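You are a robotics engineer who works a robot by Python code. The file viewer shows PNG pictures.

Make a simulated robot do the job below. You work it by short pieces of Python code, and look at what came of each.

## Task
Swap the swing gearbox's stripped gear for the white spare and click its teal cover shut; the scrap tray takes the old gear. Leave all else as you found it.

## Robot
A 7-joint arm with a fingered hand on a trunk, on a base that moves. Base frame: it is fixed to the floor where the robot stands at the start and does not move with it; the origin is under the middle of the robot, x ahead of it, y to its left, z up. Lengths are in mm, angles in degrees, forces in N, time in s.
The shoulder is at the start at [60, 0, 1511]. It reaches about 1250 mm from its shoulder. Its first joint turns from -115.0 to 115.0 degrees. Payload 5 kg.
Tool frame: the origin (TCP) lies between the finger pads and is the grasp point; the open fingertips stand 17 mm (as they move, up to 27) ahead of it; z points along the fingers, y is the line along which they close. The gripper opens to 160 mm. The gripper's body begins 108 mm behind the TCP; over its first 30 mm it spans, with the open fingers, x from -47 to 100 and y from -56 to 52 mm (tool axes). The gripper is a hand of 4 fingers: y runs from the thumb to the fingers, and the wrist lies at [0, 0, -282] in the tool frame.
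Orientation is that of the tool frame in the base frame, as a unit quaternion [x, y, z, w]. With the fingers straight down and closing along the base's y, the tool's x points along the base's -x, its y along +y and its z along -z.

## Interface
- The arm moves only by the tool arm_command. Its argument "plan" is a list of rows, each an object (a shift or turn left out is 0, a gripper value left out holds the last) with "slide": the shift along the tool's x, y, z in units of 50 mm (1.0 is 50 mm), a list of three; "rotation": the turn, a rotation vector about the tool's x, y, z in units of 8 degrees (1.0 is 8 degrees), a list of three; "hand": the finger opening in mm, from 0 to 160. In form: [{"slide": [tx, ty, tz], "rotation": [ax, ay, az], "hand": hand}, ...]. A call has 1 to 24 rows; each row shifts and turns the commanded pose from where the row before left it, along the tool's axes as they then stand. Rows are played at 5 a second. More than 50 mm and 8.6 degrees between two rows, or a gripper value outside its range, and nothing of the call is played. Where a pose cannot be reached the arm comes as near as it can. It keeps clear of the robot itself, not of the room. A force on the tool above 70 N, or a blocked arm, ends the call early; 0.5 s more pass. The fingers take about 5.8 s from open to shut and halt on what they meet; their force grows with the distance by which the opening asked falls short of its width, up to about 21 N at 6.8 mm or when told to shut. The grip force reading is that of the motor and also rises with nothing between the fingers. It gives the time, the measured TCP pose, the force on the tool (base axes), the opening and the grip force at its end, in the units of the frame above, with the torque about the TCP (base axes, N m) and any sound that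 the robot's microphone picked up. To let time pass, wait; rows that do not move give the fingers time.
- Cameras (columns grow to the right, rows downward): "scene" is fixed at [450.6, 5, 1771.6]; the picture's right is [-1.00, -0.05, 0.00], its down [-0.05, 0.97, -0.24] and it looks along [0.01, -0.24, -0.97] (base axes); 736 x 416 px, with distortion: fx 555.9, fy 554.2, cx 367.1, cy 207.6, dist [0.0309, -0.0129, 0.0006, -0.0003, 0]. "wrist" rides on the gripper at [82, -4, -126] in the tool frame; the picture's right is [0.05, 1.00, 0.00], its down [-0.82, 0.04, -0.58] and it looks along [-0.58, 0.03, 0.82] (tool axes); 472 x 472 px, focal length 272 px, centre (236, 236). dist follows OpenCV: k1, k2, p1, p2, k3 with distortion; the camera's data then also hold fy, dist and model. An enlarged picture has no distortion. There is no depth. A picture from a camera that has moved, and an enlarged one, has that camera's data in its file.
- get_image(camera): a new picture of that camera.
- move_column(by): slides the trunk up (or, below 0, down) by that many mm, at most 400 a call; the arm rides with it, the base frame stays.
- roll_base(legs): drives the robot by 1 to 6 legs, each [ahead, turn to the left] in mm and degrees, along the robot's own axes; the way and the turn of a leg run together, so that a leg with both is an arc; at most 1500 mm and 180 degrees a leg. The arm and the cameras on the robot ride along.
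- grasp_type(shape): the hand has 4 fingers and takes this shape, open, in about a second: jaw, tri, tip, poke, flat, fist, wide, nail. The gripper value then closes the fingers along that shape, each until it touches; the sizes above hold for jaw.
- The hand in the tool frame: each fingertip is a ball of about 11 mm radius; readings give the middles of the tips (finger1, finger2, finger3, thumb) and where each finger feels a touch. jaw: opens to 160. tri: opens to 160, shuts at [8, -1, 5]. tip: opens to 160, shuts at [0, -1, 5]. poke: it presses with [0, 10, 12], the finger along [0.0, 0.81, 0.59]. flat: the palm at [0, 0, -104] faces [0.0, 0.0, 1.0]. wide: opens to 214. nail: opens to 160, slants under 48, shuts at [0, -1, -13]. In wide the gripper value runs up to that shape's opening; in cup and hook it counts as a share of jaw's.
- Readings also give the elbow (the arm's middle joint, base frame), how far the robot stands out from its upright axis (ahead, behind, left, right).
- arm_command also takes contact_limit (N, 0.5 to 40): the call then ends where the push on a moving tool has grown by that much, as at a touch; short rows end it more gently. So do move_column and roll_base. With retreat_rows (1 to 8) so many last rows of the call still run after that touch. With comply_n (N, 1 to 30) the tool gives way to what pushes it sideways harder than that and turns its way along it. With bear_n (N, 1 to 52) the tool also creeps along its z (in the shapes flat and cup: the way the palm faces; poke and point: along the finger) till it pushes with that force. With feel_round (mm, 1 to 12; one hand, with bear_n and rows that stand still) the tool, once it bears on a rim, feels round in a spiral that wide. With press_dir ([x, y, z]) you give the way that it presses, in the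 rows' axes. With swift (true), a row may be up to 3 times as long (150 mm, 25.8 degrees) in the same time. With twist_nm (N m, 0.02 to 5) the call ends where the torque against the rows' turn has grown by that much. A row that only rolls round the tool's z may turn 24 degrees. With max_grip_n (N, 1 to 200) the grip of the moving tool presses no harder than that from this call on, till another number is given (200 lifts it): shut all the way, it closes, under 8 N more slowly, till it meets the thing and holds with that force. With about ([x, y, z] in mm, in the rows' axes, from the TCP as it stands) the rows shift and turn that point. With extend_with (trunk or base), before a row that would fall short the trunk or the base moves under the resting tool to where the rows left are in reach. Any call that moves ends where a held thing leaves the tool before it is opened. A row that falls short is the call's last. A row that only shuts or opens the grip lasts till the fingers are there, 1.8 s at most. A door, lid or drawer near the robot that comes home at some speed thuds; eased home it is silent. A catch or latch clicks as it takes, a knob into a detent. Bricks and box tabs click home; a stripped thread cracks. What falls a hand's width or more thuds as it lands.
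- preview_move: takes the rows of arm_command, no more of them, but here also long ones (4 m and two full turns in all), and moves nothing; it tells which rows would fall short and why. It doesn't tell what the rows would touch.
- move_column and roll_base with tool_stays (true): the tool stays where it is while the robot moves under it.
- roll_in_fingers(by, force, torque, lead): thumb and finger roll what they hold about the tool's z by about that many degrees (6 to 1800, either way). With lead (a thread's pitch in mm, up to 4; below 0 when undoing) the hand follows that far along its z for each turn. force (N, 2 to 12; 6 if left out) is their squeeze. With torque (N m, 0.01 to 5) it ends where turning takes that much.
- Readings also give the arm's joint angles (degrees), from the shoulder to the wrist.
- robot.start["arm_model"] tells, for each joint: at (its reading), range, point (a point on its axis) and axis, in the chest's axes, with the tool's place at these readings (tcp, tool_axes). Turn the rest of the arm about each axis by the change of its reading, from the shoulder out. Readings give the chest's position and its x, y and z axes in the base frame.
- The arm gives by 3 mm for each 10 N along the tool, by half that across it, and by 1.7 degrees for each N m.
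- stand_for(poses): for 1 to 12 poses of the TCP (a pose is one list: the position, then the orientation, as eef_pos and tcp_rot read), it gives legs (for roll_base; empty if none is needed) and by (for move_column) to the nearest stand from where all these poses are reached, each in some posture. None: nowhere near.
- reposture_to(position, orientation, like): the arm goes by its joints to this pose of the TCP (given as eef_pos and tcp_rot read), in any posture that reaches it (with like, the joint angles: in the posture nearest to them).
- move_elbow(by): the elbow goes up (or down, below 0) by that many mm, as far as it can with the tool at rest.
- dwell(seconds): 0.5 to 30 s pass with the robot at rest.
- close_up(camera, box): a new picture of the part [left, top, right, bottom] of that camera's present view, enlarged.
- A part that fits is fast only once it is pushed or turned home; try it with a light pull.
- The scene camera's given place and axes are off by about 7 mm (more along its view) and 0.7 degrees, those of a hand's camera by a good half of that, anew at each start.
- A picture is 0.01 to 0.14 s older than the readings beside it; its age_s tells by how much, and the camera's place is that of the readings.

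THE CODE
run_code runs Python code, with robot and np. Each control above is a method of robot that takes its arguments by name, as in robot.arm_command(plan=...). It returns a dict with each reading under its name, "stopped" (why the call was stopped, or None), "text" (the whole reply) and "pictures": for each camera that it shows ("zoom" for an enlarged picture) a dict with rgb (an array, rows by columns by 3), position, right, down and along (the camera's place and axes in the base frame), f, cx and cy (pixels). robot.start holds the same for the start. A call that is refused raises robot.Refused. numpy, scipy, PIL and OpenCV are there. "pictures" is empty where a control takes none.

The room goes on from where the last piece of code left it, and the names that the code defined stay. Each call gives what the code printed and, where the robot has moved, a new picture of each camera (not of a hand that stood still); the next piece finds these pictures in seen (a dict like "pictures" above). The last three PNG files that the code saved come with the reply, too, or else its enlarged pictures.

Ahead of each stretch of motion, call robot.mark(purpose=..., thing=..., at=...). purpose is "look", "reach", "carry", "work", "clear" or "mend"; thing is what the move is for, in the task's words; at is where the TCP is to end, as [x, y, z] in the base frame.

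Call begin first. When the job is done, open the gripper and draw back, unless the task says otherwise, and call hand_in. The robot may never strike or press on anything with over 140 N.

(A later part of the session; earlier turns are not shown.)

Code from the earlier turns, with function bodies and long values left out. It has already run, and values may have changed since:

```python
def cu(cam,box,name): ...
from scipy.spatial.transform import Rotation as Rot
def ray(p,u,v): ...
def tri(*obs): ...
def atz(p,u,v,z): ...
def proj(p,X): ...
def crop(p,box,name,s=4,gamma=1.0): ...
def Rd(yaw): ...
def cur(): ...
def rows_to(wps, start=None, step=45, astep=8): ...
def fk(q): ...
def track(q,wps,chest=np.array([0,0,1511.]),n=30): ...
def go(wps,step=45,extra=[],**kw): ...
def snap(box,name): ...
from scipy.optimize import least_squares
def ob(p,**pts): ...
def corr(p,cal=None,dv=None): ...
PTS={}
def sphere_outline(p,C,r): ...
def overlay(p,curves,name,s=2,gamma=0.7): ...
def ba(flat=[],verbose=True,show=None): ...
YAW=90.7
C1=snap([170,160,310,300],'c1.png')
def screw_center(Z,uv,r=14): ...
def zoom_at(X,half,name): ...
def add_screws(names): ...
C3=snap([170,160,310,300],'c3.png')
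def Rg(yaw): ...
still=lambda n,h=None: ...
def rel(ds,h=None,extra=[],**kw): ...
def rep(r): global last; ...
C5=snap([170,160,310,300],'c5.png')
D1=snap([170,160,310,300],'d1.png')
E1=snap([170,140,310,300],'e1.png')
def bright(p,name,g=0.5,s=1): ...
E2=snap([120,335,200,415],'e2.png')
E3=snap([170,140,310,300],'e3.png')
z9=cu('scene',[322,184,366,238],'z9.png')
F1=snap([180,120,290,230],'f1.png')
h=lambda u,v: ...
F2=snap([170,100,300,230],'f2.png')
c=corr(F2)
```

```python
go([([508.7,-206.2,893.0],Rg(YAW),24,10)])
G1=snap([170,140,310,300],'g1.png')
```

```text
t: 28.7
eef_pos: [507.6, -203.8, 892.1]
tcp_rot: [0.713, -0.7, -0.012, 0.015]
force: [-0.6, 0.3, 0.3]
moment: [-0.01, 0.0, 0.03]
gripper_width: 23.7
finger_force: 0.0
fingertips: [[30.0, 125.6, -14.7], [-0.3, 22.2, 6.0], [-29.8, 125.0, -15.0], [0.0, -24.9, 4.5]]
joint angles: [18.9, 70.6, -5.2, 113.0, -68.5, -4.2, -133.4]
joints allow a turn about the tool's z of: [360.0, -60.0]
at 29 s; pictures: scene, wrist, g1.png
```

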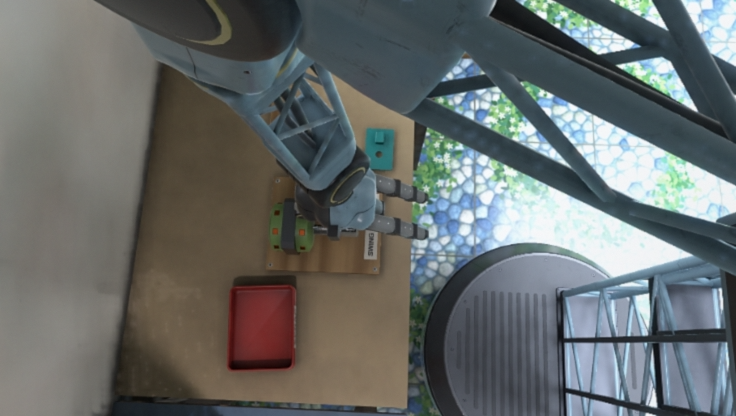

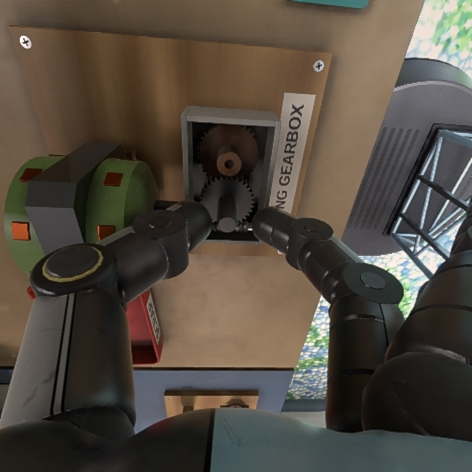

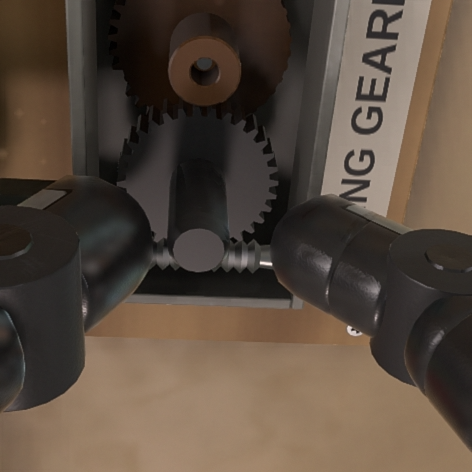

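```python
CAM_T=dict(position=np.array([81.9,-4.2,-126.1]),along=np.array([-0.5767,0.0302,0.8164]),right=np.array([0.0534,0.9986,0.0008]))
CAM_T['down']=np.cross(CAM_T['along'],CAM_T['right'])
def tcam(p):
    q={k:p[k] for k in('f','cx','cy','rgb')};q.update(CAM_T);q['tcp']=(np.zeros(3),Rot.identity())
    return corr(q)
def wcam(p):
    q=tcam(p);P,R=p['tcp']
    q['position']=P+R.apply(q['position'])
    for k in('right','down','along'): q[k]=R.apply(q[k])
    return q
G2=snap([170,140,310,300],'g2.png');bright(G2,'g2.png',.55,2)
p,R=cur()
for Z in(G1,G2,F1,F2,E1,E3,C1,C3,C5,D1):
    print(Z['tcp'][1].inv().apply(Z['position']-Z['tcp'][0]))
X=atz(wcam(G1),198.5,250,892.87);print(X,R.inv().apply(X-p))
X=atz(wcam(G1),205,71,869.75);print(X,R.inv().apply(X-p))
```

```text
[  82.06   -3.77 -126.32]
[  82.06   -3.77 -126.32]
[  81.61   -3.85 -127.75]
[  81.61   -3.85 -127.75]
[  81.05   -3.69 -125.89]
[  81.54   -3.59 -124.26]
[  80.11   -3.94 -126.29]
[  81.55   -3.67 -125.03]
[  80.34   -3.12 -125.63]
[  81.76   -4.49 -125.71]
[ 511.02 -207.71  892.87] [ 3.97 -3.31 -0.88]
[ 511.15 -233.56  869.75] [29.73 -3.86 22.33]
at 29 s; pictures: g2.png
```

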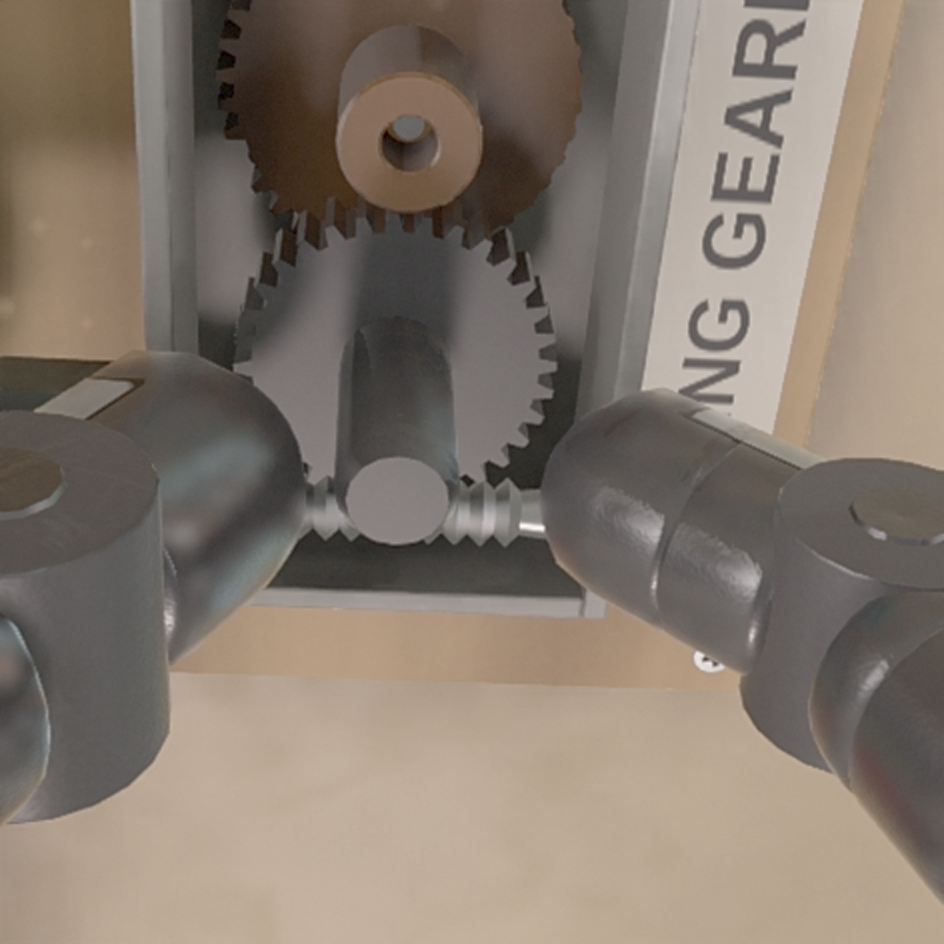

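```python
def trel(ds,h=None,extra=[],**kw):
    rows=[]
    for d in ds:
        row={'slide':[float(x)/50 for x in d[:3]]}
        if len(d)>3: row['rotation']=[float(x)/8 for x in d[3:]]
        if h is not None: row['hand']=h
        rows.append(row)
    return rep(robot.arm_command(plan=rows+extra,**kw))
def zq(box):
    p=robot.close_up(camera='wrist',box=box)['pictures']['zoom'];p['tcp']=cur();return p
def posecam(p,P,R):
    q=dict(p);q['tcp']=(P,R);return wcam(q)
def locate(names=('b_pm','b_mm'),extra=[]):
    P0,R0=cur();Z0=snap(None,'');obs=list(extra)
    Pc=Z0['position']-R0.apply(CAM_T['position']);P0=(P0+Pc)/2
    for n in names:
        u,v=proj(wcam(Z0),PTS[n])
        if min(u,v)<8 or max(u,v)>464: print('skip',n);continue
        u=int(min(max(u,45),427));v=int(min(max(v,45),427))
        Z=zq([u-45,v-45,u+45,v+45]);uv=proj(posecam(Z,P0,R0),PTS[n]);c=screw_center(Z,uv,24)
        if np.linalg.norm(uv-c)<25: obs.append((Z,PTS[n],c[0]+.5,c[1]+.5))
        else: print('far',n)
    def f(x):
        R=Rot.from_rotvec(np.radians(x[3:]))*R0
        r=[(proj(posecam(Z,P0+x[:3],R),X)-[u,v])/1.0 for Z,X,u,v in obs]
        return np.r_[np.ravel(r),x[:3]/.5,x[3:]/.12]
    s=least_squares(f,np.zeros(6));x=s.x
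    P=P0+x[:3];R=Rot.from_rotvec(np.radians(x[3:]))*R0
    print('locate',P,'reading',cur()[0],'dx',x,'cost',round(s.cost,1))
    return P,R
P,R=locate()
kt=R.inv().apply(PTS['knob']+[0,0,-6]-P);print(kt)
trel([[kt[0],kt[1]+1.7,-0.5]],extra=still(1))
P,R=locate();print(R.inv().apply(PTS['knob']+[0,0,-6]-P))
G3=snap([170,140,310,300],'g3.png');bright(G3,'g3.png',.55,2)
```

```text
locate [ 507.22 -203.29  892.9 ] reading [ 507.6 -203.8  892.1] dx [-0.17  0.59  0.68 -0.   -0.03  0.01] cost 1.9
[ 3.37 -3.56  5.91]
t: 29.5
eef_pos: [510.0, -206.5, 893.2]
tcp_rot: [0.714, -0.7, -0.011, 0.015]
force: [0.4, -0.3, -0.6]
moment: [0.03, 0.01, -0.03]
gripper_width: 23.6
finger_force: 0.1
fingertips: [[30.0, 125.6, -14.7], [-0.3, 22.2, 6.0], [-29.8, 125.0, -15.0], [0.0, -24.9, 4.5]]
joint angles: [20.1, 70.4, -4.2, 112.6, -69.3, -3.1, -133.4]
joints allow a turn about the tool's z of: [360.0, -60.0]

locate [ 509.38 -206.81  893.74] reading [ 510.  -206.5  893.2] dx [-0.1  -0.03  0.69 -0.05 -0.03 -0.1 ] cost 1.7
[-0.21 -1.49  6.82]
at 30 s; pictures: scene, wrist, g3.png
```

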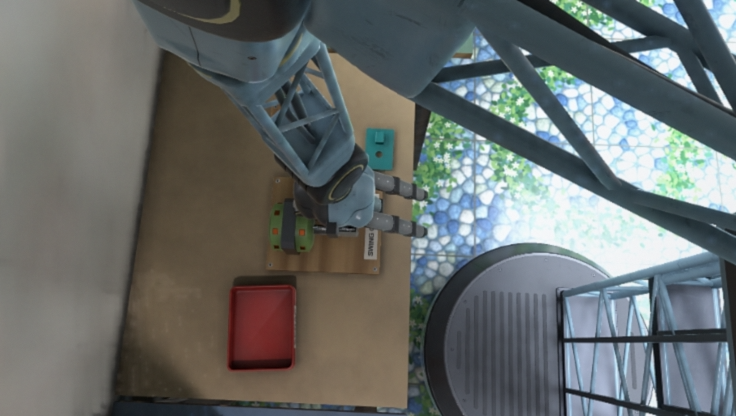

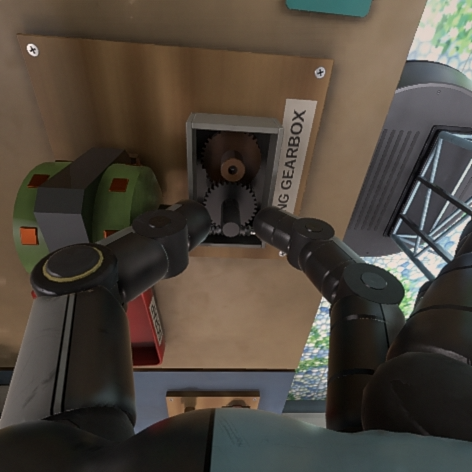

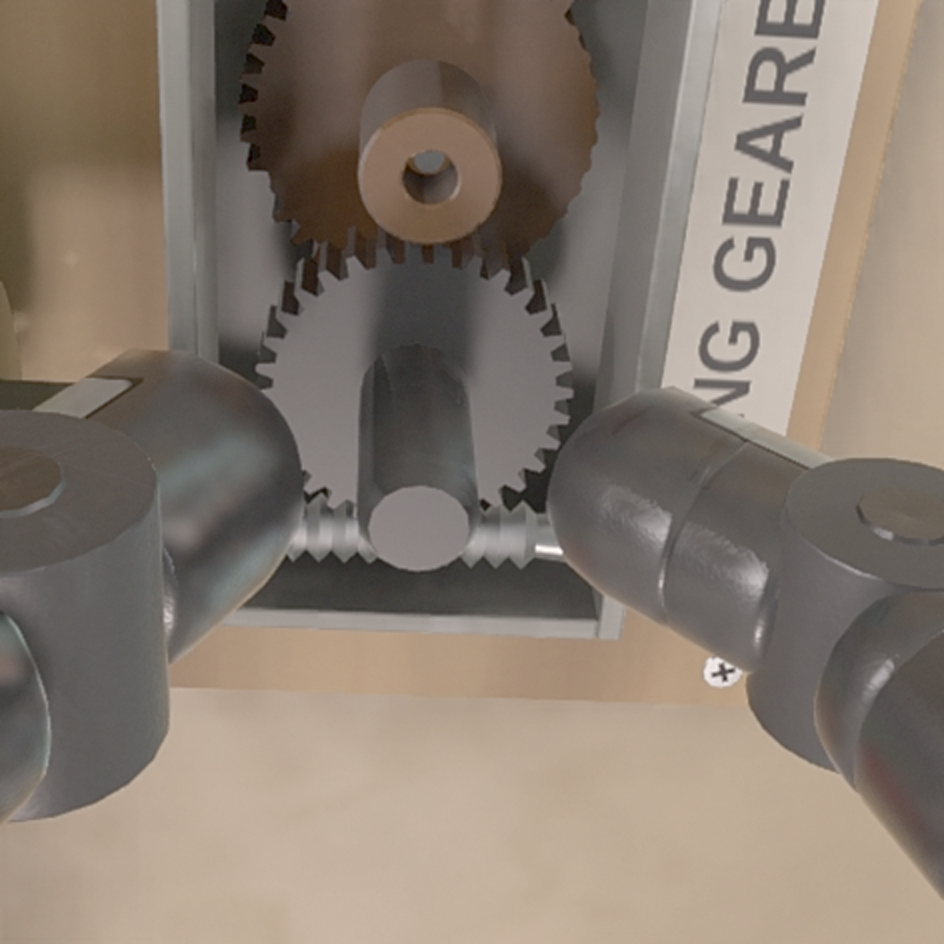

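```python
trel([[0,0,1.0]],extra=still(3,0),max_grip_n=11)
dark_grasp=locate(('b_pm','b_mm','b_mp'))
G4=snap([170,140,310,300],'g4.png');bright(G4,'g4.png',.55,2)
```

```text
t: 31.6
eef_pos: [510.5, -207.9, 891.8]
tcp_rot: [0.714, -0.7, -0.012, 0.014]
force: [0.2, -0.3, 0.3]
mean force: [0.38, -0.01, -0.01]
moment: [-0.01, 0.0, -0.03]
gripper_width: 8.4
finger_force: 11.0
fingertips: [[29.6, 101.9, 1.6], [-0.3, 13.7, 6.2], [-29.4, 102.4, 1.4], [-0.2, -16.9, 4.6]]
touch: [-, [-1.6, 4.9, 5.2], -, [-0.9, -7.7, 3.1]]
joint angles: [20.0, 70.5, -4.3, 112.5, -69.3, -3.2, -133.4]
joints allow a turn about the tool's z of: [360.0, -60.0]

locate [ 510.98 -207.01  892.02] reading [ 510.5 -207.9  891.8] dx [ 0.91  0.29 -0.45 -0.26  0.26 -0.46] cost 174.1
at 32 s; pictures: scene, wrist, g4.png
```

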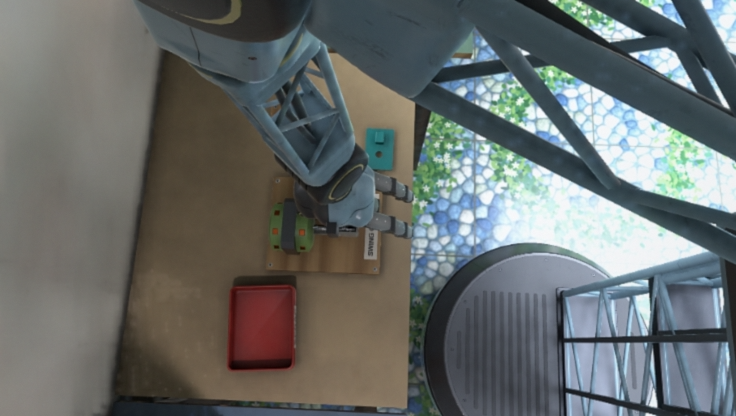

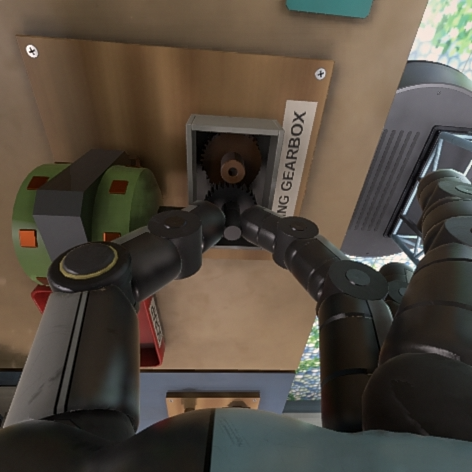

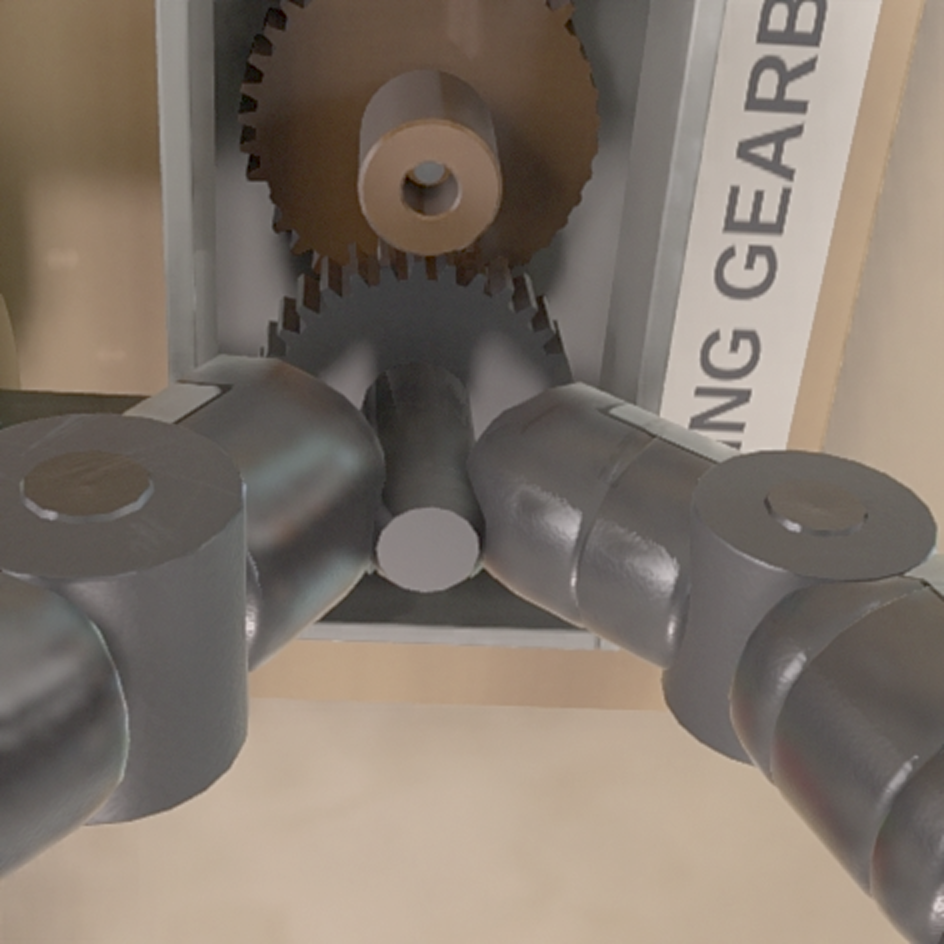

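```python
dark_grasp=locate()
robot.mark(purpose='carry',thing='dark gear over the stripped gear',at=[510,-207,930])
rel([[0,0,2]]*4+[[0,0,4]]*8,contact_limit=8)
H1=snap([170,140,310,300],'h1.png');bright(H1,'h1.png',.55,2)
```

```text
locate [ 509.58 -207.69  892.82] reading [ 510.5 -207.9  891.8] dx [-0.49 -0.39  0.35 -0.06  0.04 -0.1 ] cost 1.7
t: 34.4
eef_pos: [508.6, -207.8, 931.1]
tcp_rot: [0.714, -0.7, -0.011, 0.015]
force: [-0.6, 0.4, 0.2]
moment: [0.01, 0.0, -0.01]
gripper_width: 8.4
finger_force: 10.8
fingertips: [[29.8, 94.8, 5.3], [-0.3, 13.7, 6.2], [-30.2, 94.1, 5.0], [-0.2, -16.9, 4.6]]
touch: [-, [-1.5, 4.8, 4.7], -, [-0.9, -7.9, 3.8]]
joint angles: [23.8, 65.8, -0.4, 115.8, -71.4, 0.8, -133.7]
joints allow a turn about the tool's z of: [360.0, -130.0]
at 34 s; pictures: scene, wrist, h1.png
```

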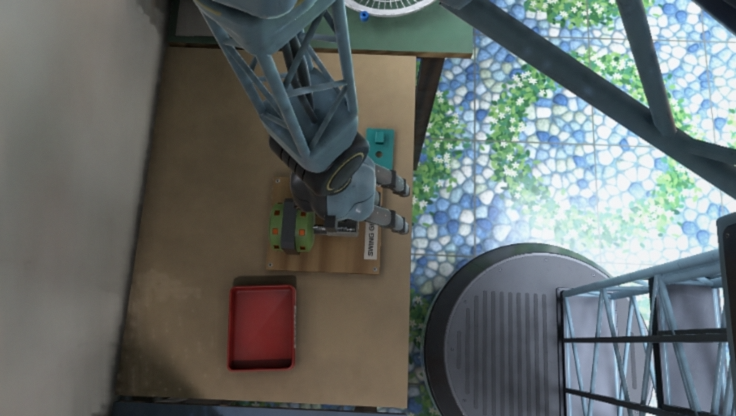

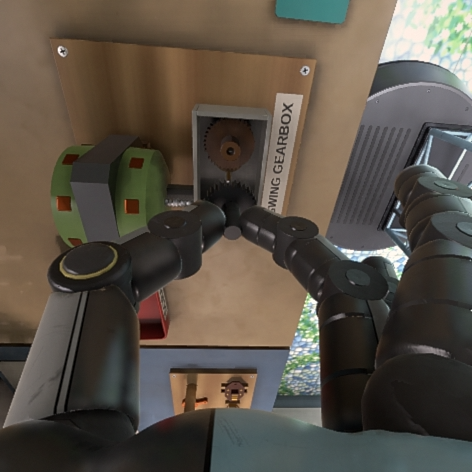

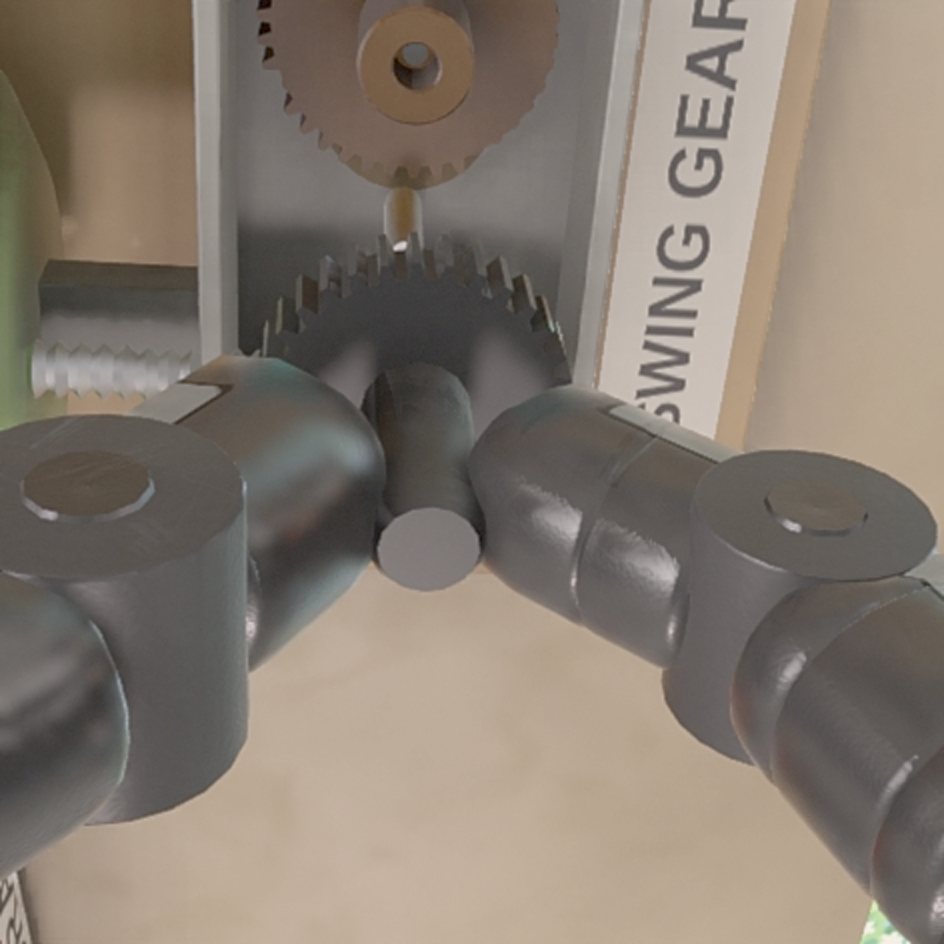

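```python
Rh=cur()[1]
robot.mark(purpose='carry',thing='dark gear over the stripped gear',at=[535,-324,845])
go([([512,-250,934],Rh,None,24),([527,-305,922],Rh,None,30),([535,-324,893],Rh,None,20),([535,-324,856],Rh,None,14)])
H2=snap([170,140,310,300],'h2.png')
rel([[0,0,-2]]*9,contact_limit=2.5)
H3=snap([170,140,310,300],'h3.png');bright(H3,'h3.png',.55,2)
z11=cu('scene',[322,184,366,238],'z11.png');bright(z11,'z11.png',.5,2)
```

```text
t: 36.8
eef_pos: [535.1, -322.4, 856.3]
tcp_rot: [0.714, -0.7, -0.012, 0.014]
force: [0.0, -0.5, -0.6]
moment: [0.02, 0.01, -0.01]
gripper_width: 8.4
finger_force: 11.1
fingertips: [[29.8, 94.8, 5.3], [-0.3, 13.7, 6.2], [-30.2, 94.1, 5.0], [-0.2, -16.9, 4.6]]
touch: [-, [-0.5, 5.5, 4.7], -, [-0.9, -7.2, 4.0]]
joint angles: [45.6, 77.0, 13.9, 98.8, -68.8, 16.2, -155.2]
joints allow a turn about the tool's z of: [360.0, -20.0]

t: 39.0
eef_pos: [535.8, -325.0, 843.4]
tcp_rot: [0.714, -0.7, -0.012, 0.014]
force: [-0.4, 0.5, 0.9]
moment: [-0.02, 0.0, 0.0]
gripper_width: 8.9
finger_force: 11.4
fingertips: [[29.8, 94.8, 5.3], [-0.3, 13.7, 6.2], [-30.2, 94.1, 5.0], [0.0, -16.2, 4.0]]
touch: [-, [-1.9, 4.8, 5.3], -, [-0.7, -6.8, 4.1]]
joint angles: [45.4, 78.4, 13.6, 97.5, -69.0, 16.0, -155.1]
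joints allow a turn about the tool's z of: [360.0, -20.0]
stopped in row 9: the force on the tool changed by as much as was asked; the commanded pose now lies on the row's line, as far along as the tool got
at 39 s; pictures: scene, wrist, h2.png, h3.png, z11.png
```

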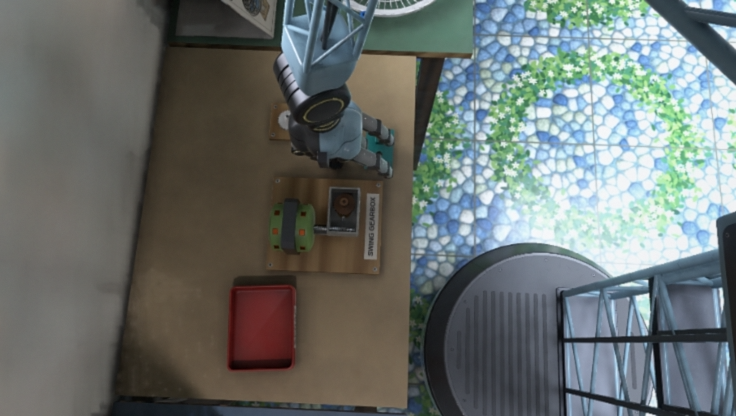

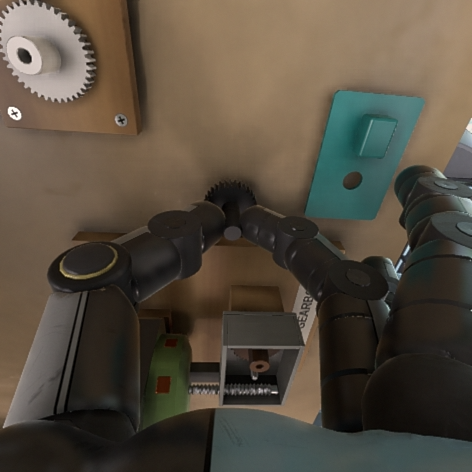

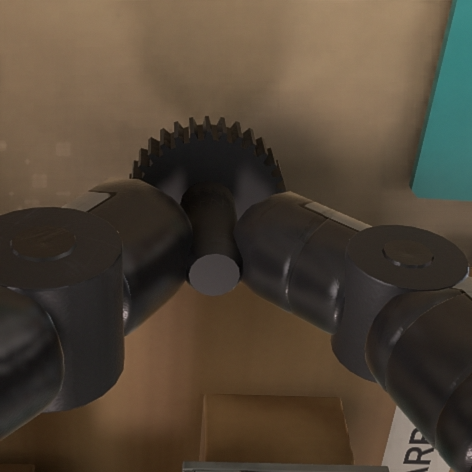

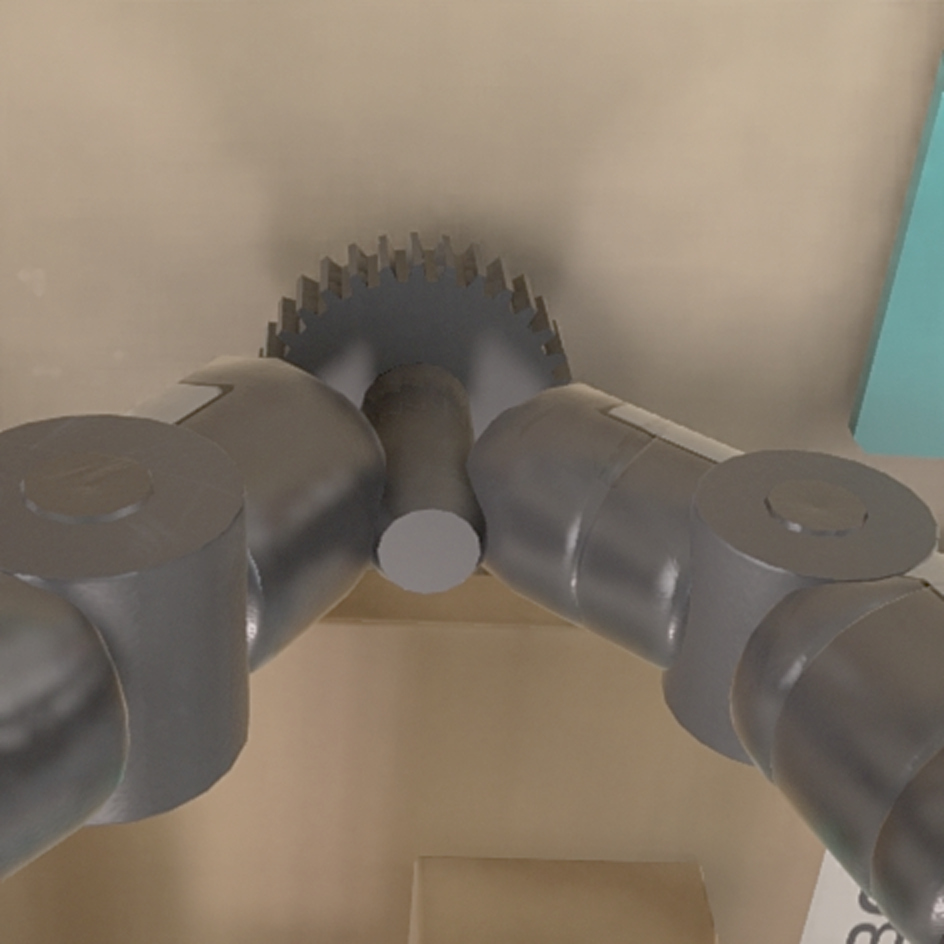

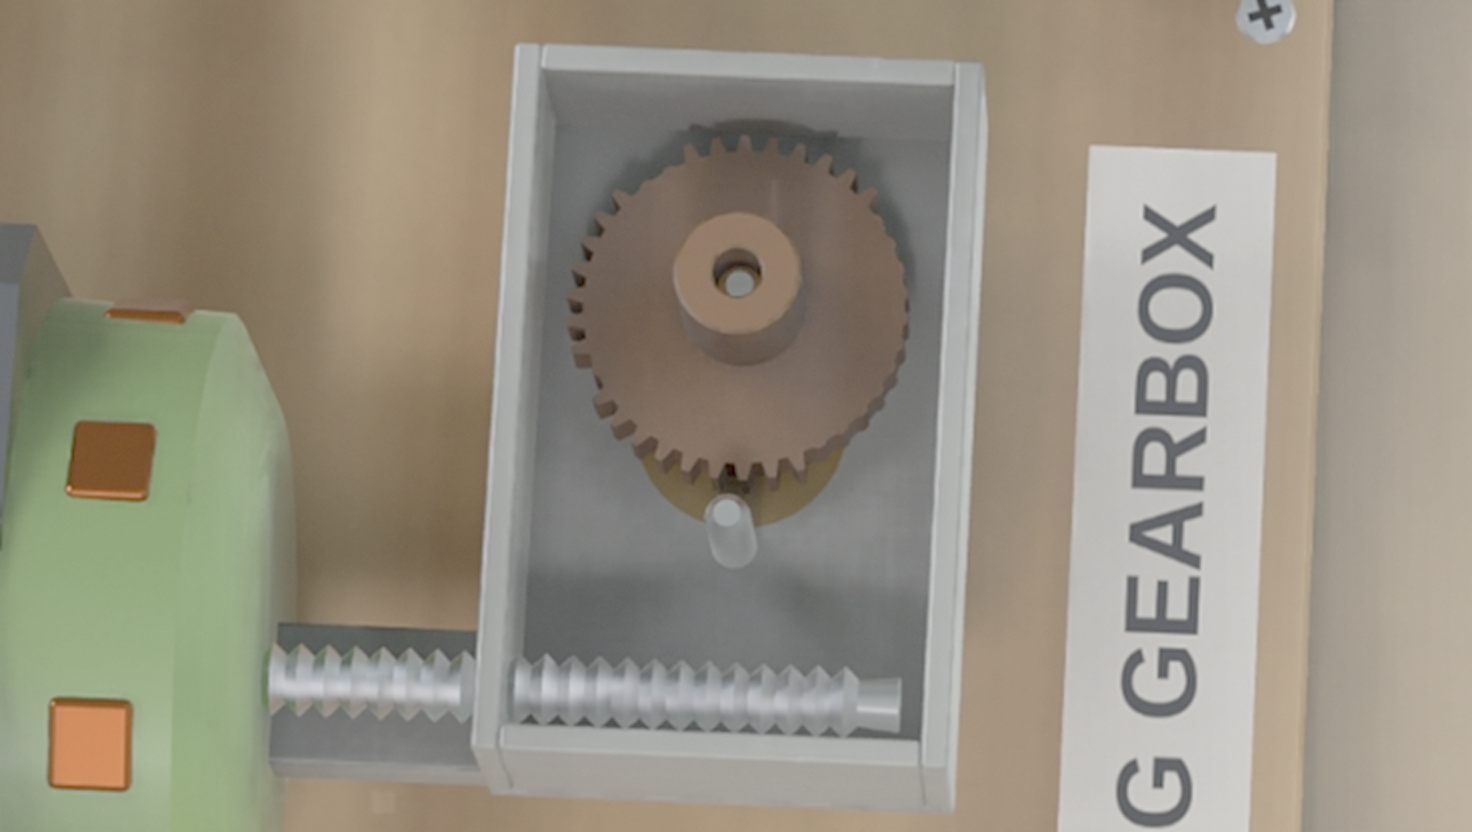

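```python
dark_park=cur()
H4=snap([0,0,140,140],'h4.png');bright(H4,'h4.png',1,2)
H5=snap([215,320,305,410],'h5.png');bright(H5,'h5.png',.55,2)
H6=zq([295,85,435,225])
robot.mark(purpose='clear',thing='dark gear over the stripped gear',at=[535,-324,875])
rep(robot.arm_command(plan=[{'hand':26}]))
H7=snap([170,140,310,300],'h7.png');bright(H7,'h7.png',.55,2)
```

```text
t: 40.7
eef_pos: [534.3, -322.9, 842.4]
tcp_rot: [0.714, -0.7, -0.012, 0.014]
force: [0.1, -0.6, 0.3]
mean force: [0.21, -0.08, 0.82]
moment: [-0.02, -0.02, -0.03]
gripper_width: 28.4
finger_force: 0.0
fingertips: [[29.3, 122.8, -14.0], [-0.5, 23.4, 6.3], [-30.0, 119.6, -10.5], [-0.1, -26.4, 4.2]]
joint angles: [45.2, 78.3, 13.4, 97.6, -69.1, 15.8, -154.8]
joints allow a turn about the tool's z of: [360.0, -20.0]
at 41 s; pictures: scene, wrist, h4.png, h5.png, h7.png
```

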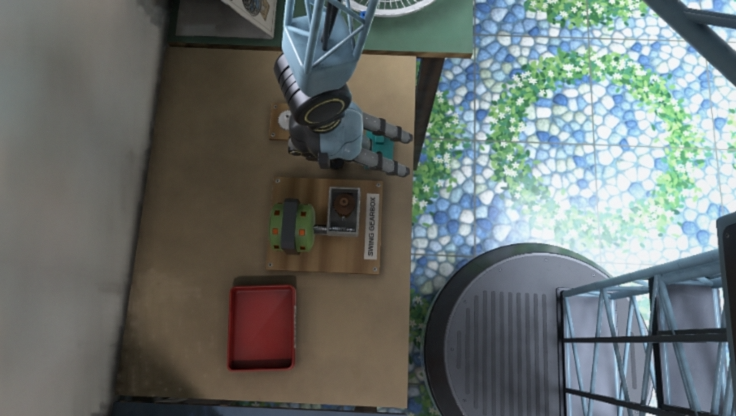

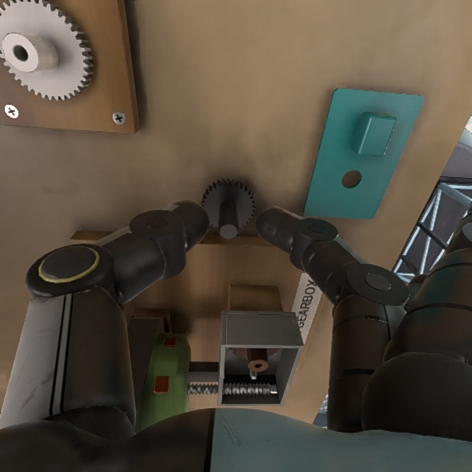

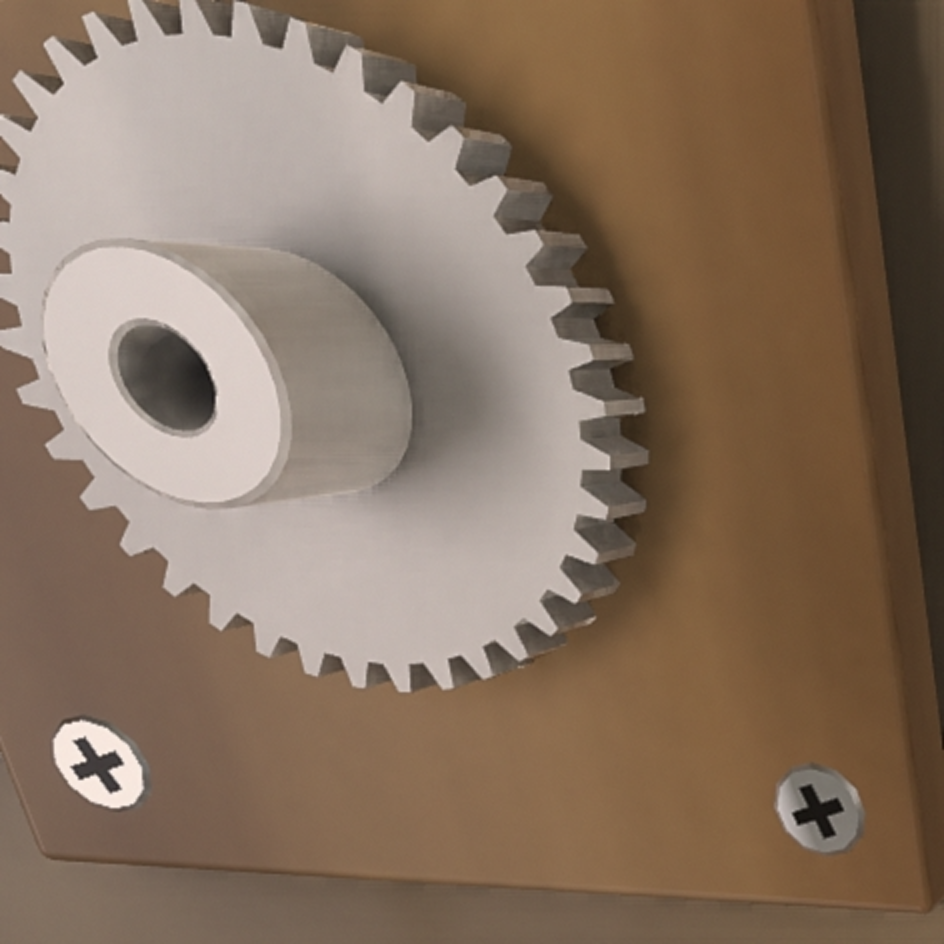

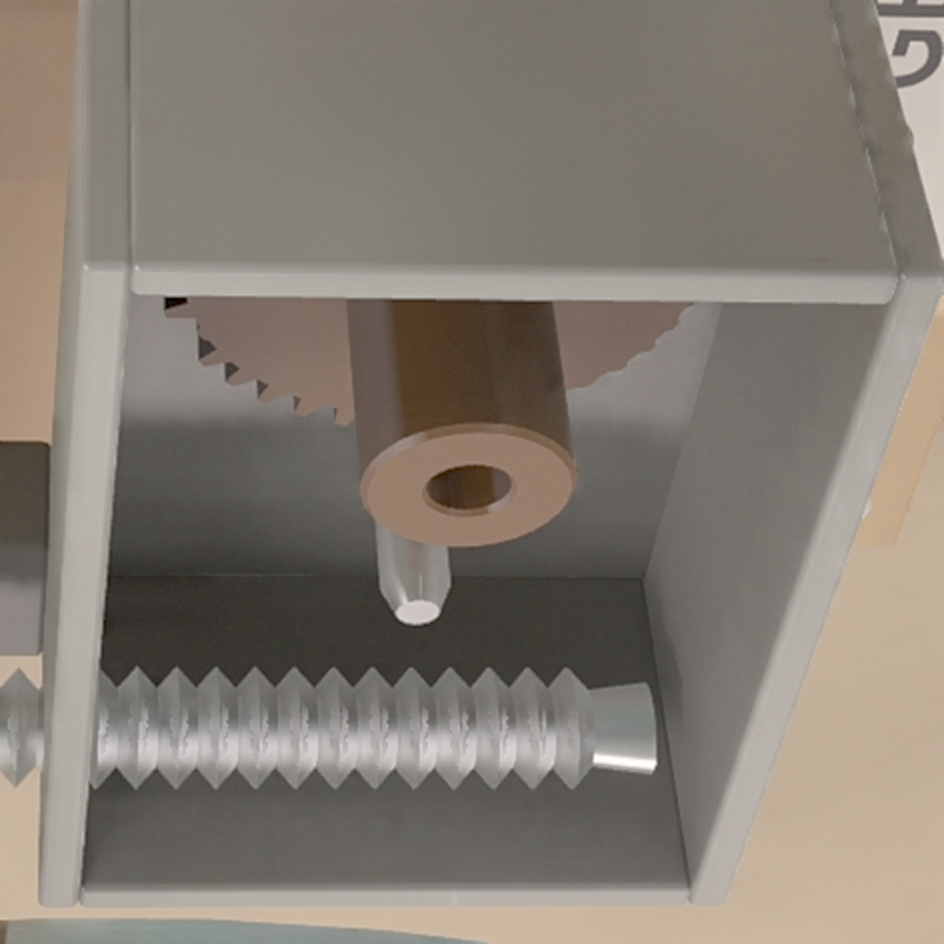

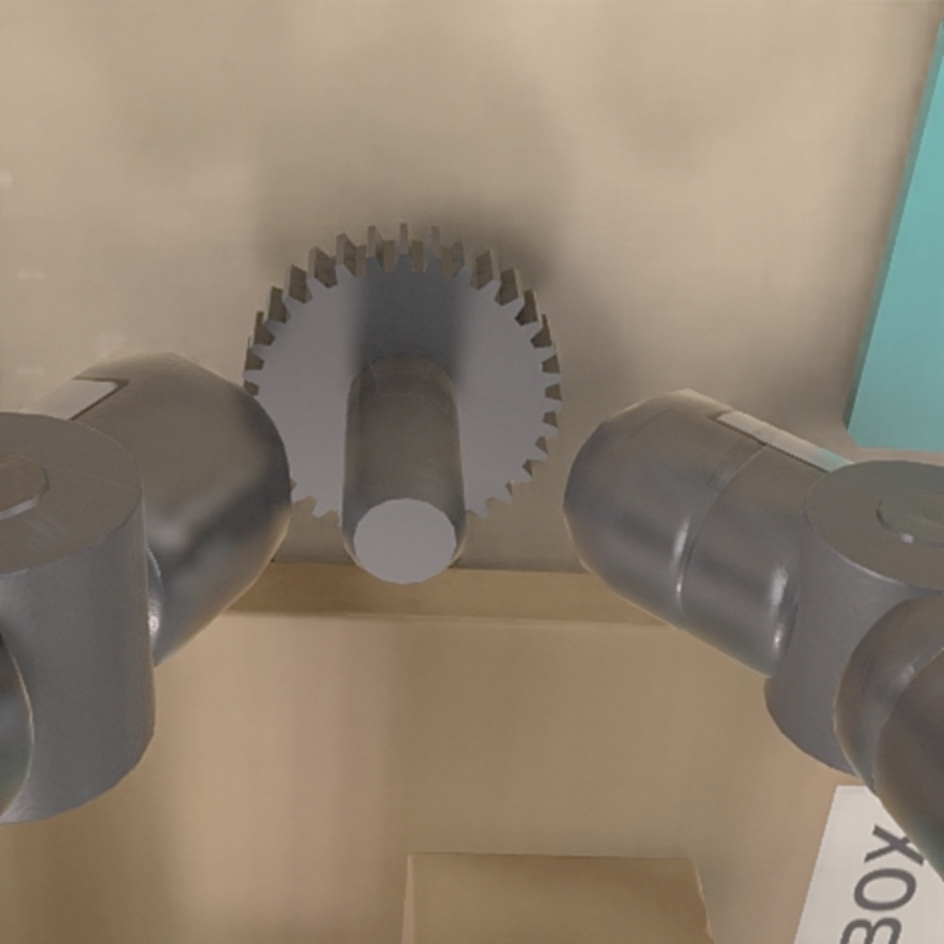

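```python
ob(H4,s_pp=h(97,765),s_mp=h(818,811),hub=h(163,377))
ob(H5,ohub=h(468,490),pin2=h(417,613),r_pm=h(131,294),r_mm=h(892,304),r_mp=h(692,887),r_pp=h(83,886))
ob(z11,pin2=h(726,513))
ba(flat=['s_','b_','c_','r_'])
def atx(c,u,v,x):
    o,d=ray(c,u,v);return o+d*(x-o[0])/d[0]
c=tcam(G4)
for x in(11,12,13,14,15): print(x,atx(c,816/2,503/2,x),atx(c,86/2,483/2,x))
for x in(11,13):print('dip r',atx(c,692/2,500/2,x),atx(c,936/2,530/2,x),atx(c,245/2,490/2,x))
I1=snap([250,195,340,285],'i1.png');bright(I1,'i1.png',.5,2)
I2=snap([125,190,215,280],'i2.png');bright(I2,'i2.png',.5,2)
z12=cu('scene',[360,115,420,180],'z12.png');bright(z12,'z12.png',.7,2)
```

```text
cost 21.44490652342092 {'w': array([ 1.52,  1.29, -0.47,  0.23,  0.66, -0.45]), 's': array([ 3.41, -3.77,  7.29,  0.02, -0.3 ,  0.29])} sd [0.74 0.6  1.11 0.12 0.09 0.13]
[[ 0.04  0.04 -0.02  0.04  0.02  0.01]
 [-0.17  0.06  0.18  0.03  0.03  0.03]
 [ 0.08 -0.04  0.06 -0.02 -0.06 -0.02]
 [ 0.13 -0.37  0.18 -0.15 -0.08  0.03]
 [ 0.12  0.02  0.07  0.01 -0.01 -0.09]
 [-0.07  0.29 -0.47  0.1   0.05  0.01]
 [-0.14 -0.   -0.01  0.02  0.02  0.06]]
s_pm [ 655.69 -425.16  809.32] [0.83 0.96 1.29]
s_mm [ 599.87 -425.89  809.3 ] [0.75 0.86 1.29]
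s_pp [ 655.1  -369.36  809.3 ] [0.77 0.9  1.29]
s_mp [ 599.28 -370.03  809.31] [0.64 0.81 1.29]
hub [ 627.43 -397.72  831.85] [0.86 0.87 1.51]
b_mm [ 454.41 -281.89  811.47] [0.46 0.6  1.14]
b_pm [ 638.04 -279.87  811.48] [0.67 0.81 1.15]
knob [ 510.68 -206.53  892.78] [0.49 0.66 1.15]
c_mm [ 485.39 -257.94  874.04] [0.52 0.66 1.18]
c_pm [ 536.8  -256.91  874.05] [0.56 0.7  1.18]
c_mp [ 484.26 -178.19  874.05] [0.57 0.71 1.18]
c_pp [ 535.96 -177.18  874.06] [0.61 0.75 1.18]
blk [ 510.86 -236.91  887.19] [0.48 0.66 1.19]
b_mp [ 452.72 -128.22  811.49] [0.57 0.76 1.16]
ohub [ 510.99 -232.4   869.74] [0.49 0.7  1.16]
r_pm [ 534.08 -254.22  870.57] [0.5  0.69 1.14]
r_mm [ 488.19 -254.66  870.58] [0.47 0.66 1.13]
r_mp [ 487.32 -180.33  870.59] [0.54 0.7  1.14]
pin [ 511.12 -232.38  864.45] [0.54 0.7  1.52]
wheel [ 510.62 -206.66  864.5 ] [0.56 0.72 1.45]
ogear [ 511.64 -233.5   852.84] [0.55 0.7  1.58]
r_pp [ 533.06 -180.1   870.57] [0.58 0.78 1.14]
pin2 [ 510.69 -206.34  863.96] [0.54 0.76 1.18]
[]
11 [11.   33.04 -8.79] [ 11.   -29.42 -11.96]
12 [ 12.    32.54 -10.42] [ 12.   -29.06 -13.54]
13 [ 13.    32.04 -12.04] [ 13.   -28.69 -15.12]
14 [ 14.    31.55 -13.67] [ 14.   -28.32 -16.71]
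15 [ 15.    31.05 -15.29] [ 15.   -27.96 -18.29]
dip r [11.   22.12 -9.41] [ 11.    42.75 -12.11] [ 11.   -16.13 -11.7 ]
dip r [ 13.    21.43 -12.64] [ 13.    41.49 -15.27] [ 13.   -15.76 -14.88]
at 41 s; pictures: i1.png, i2.png, z12.png
```

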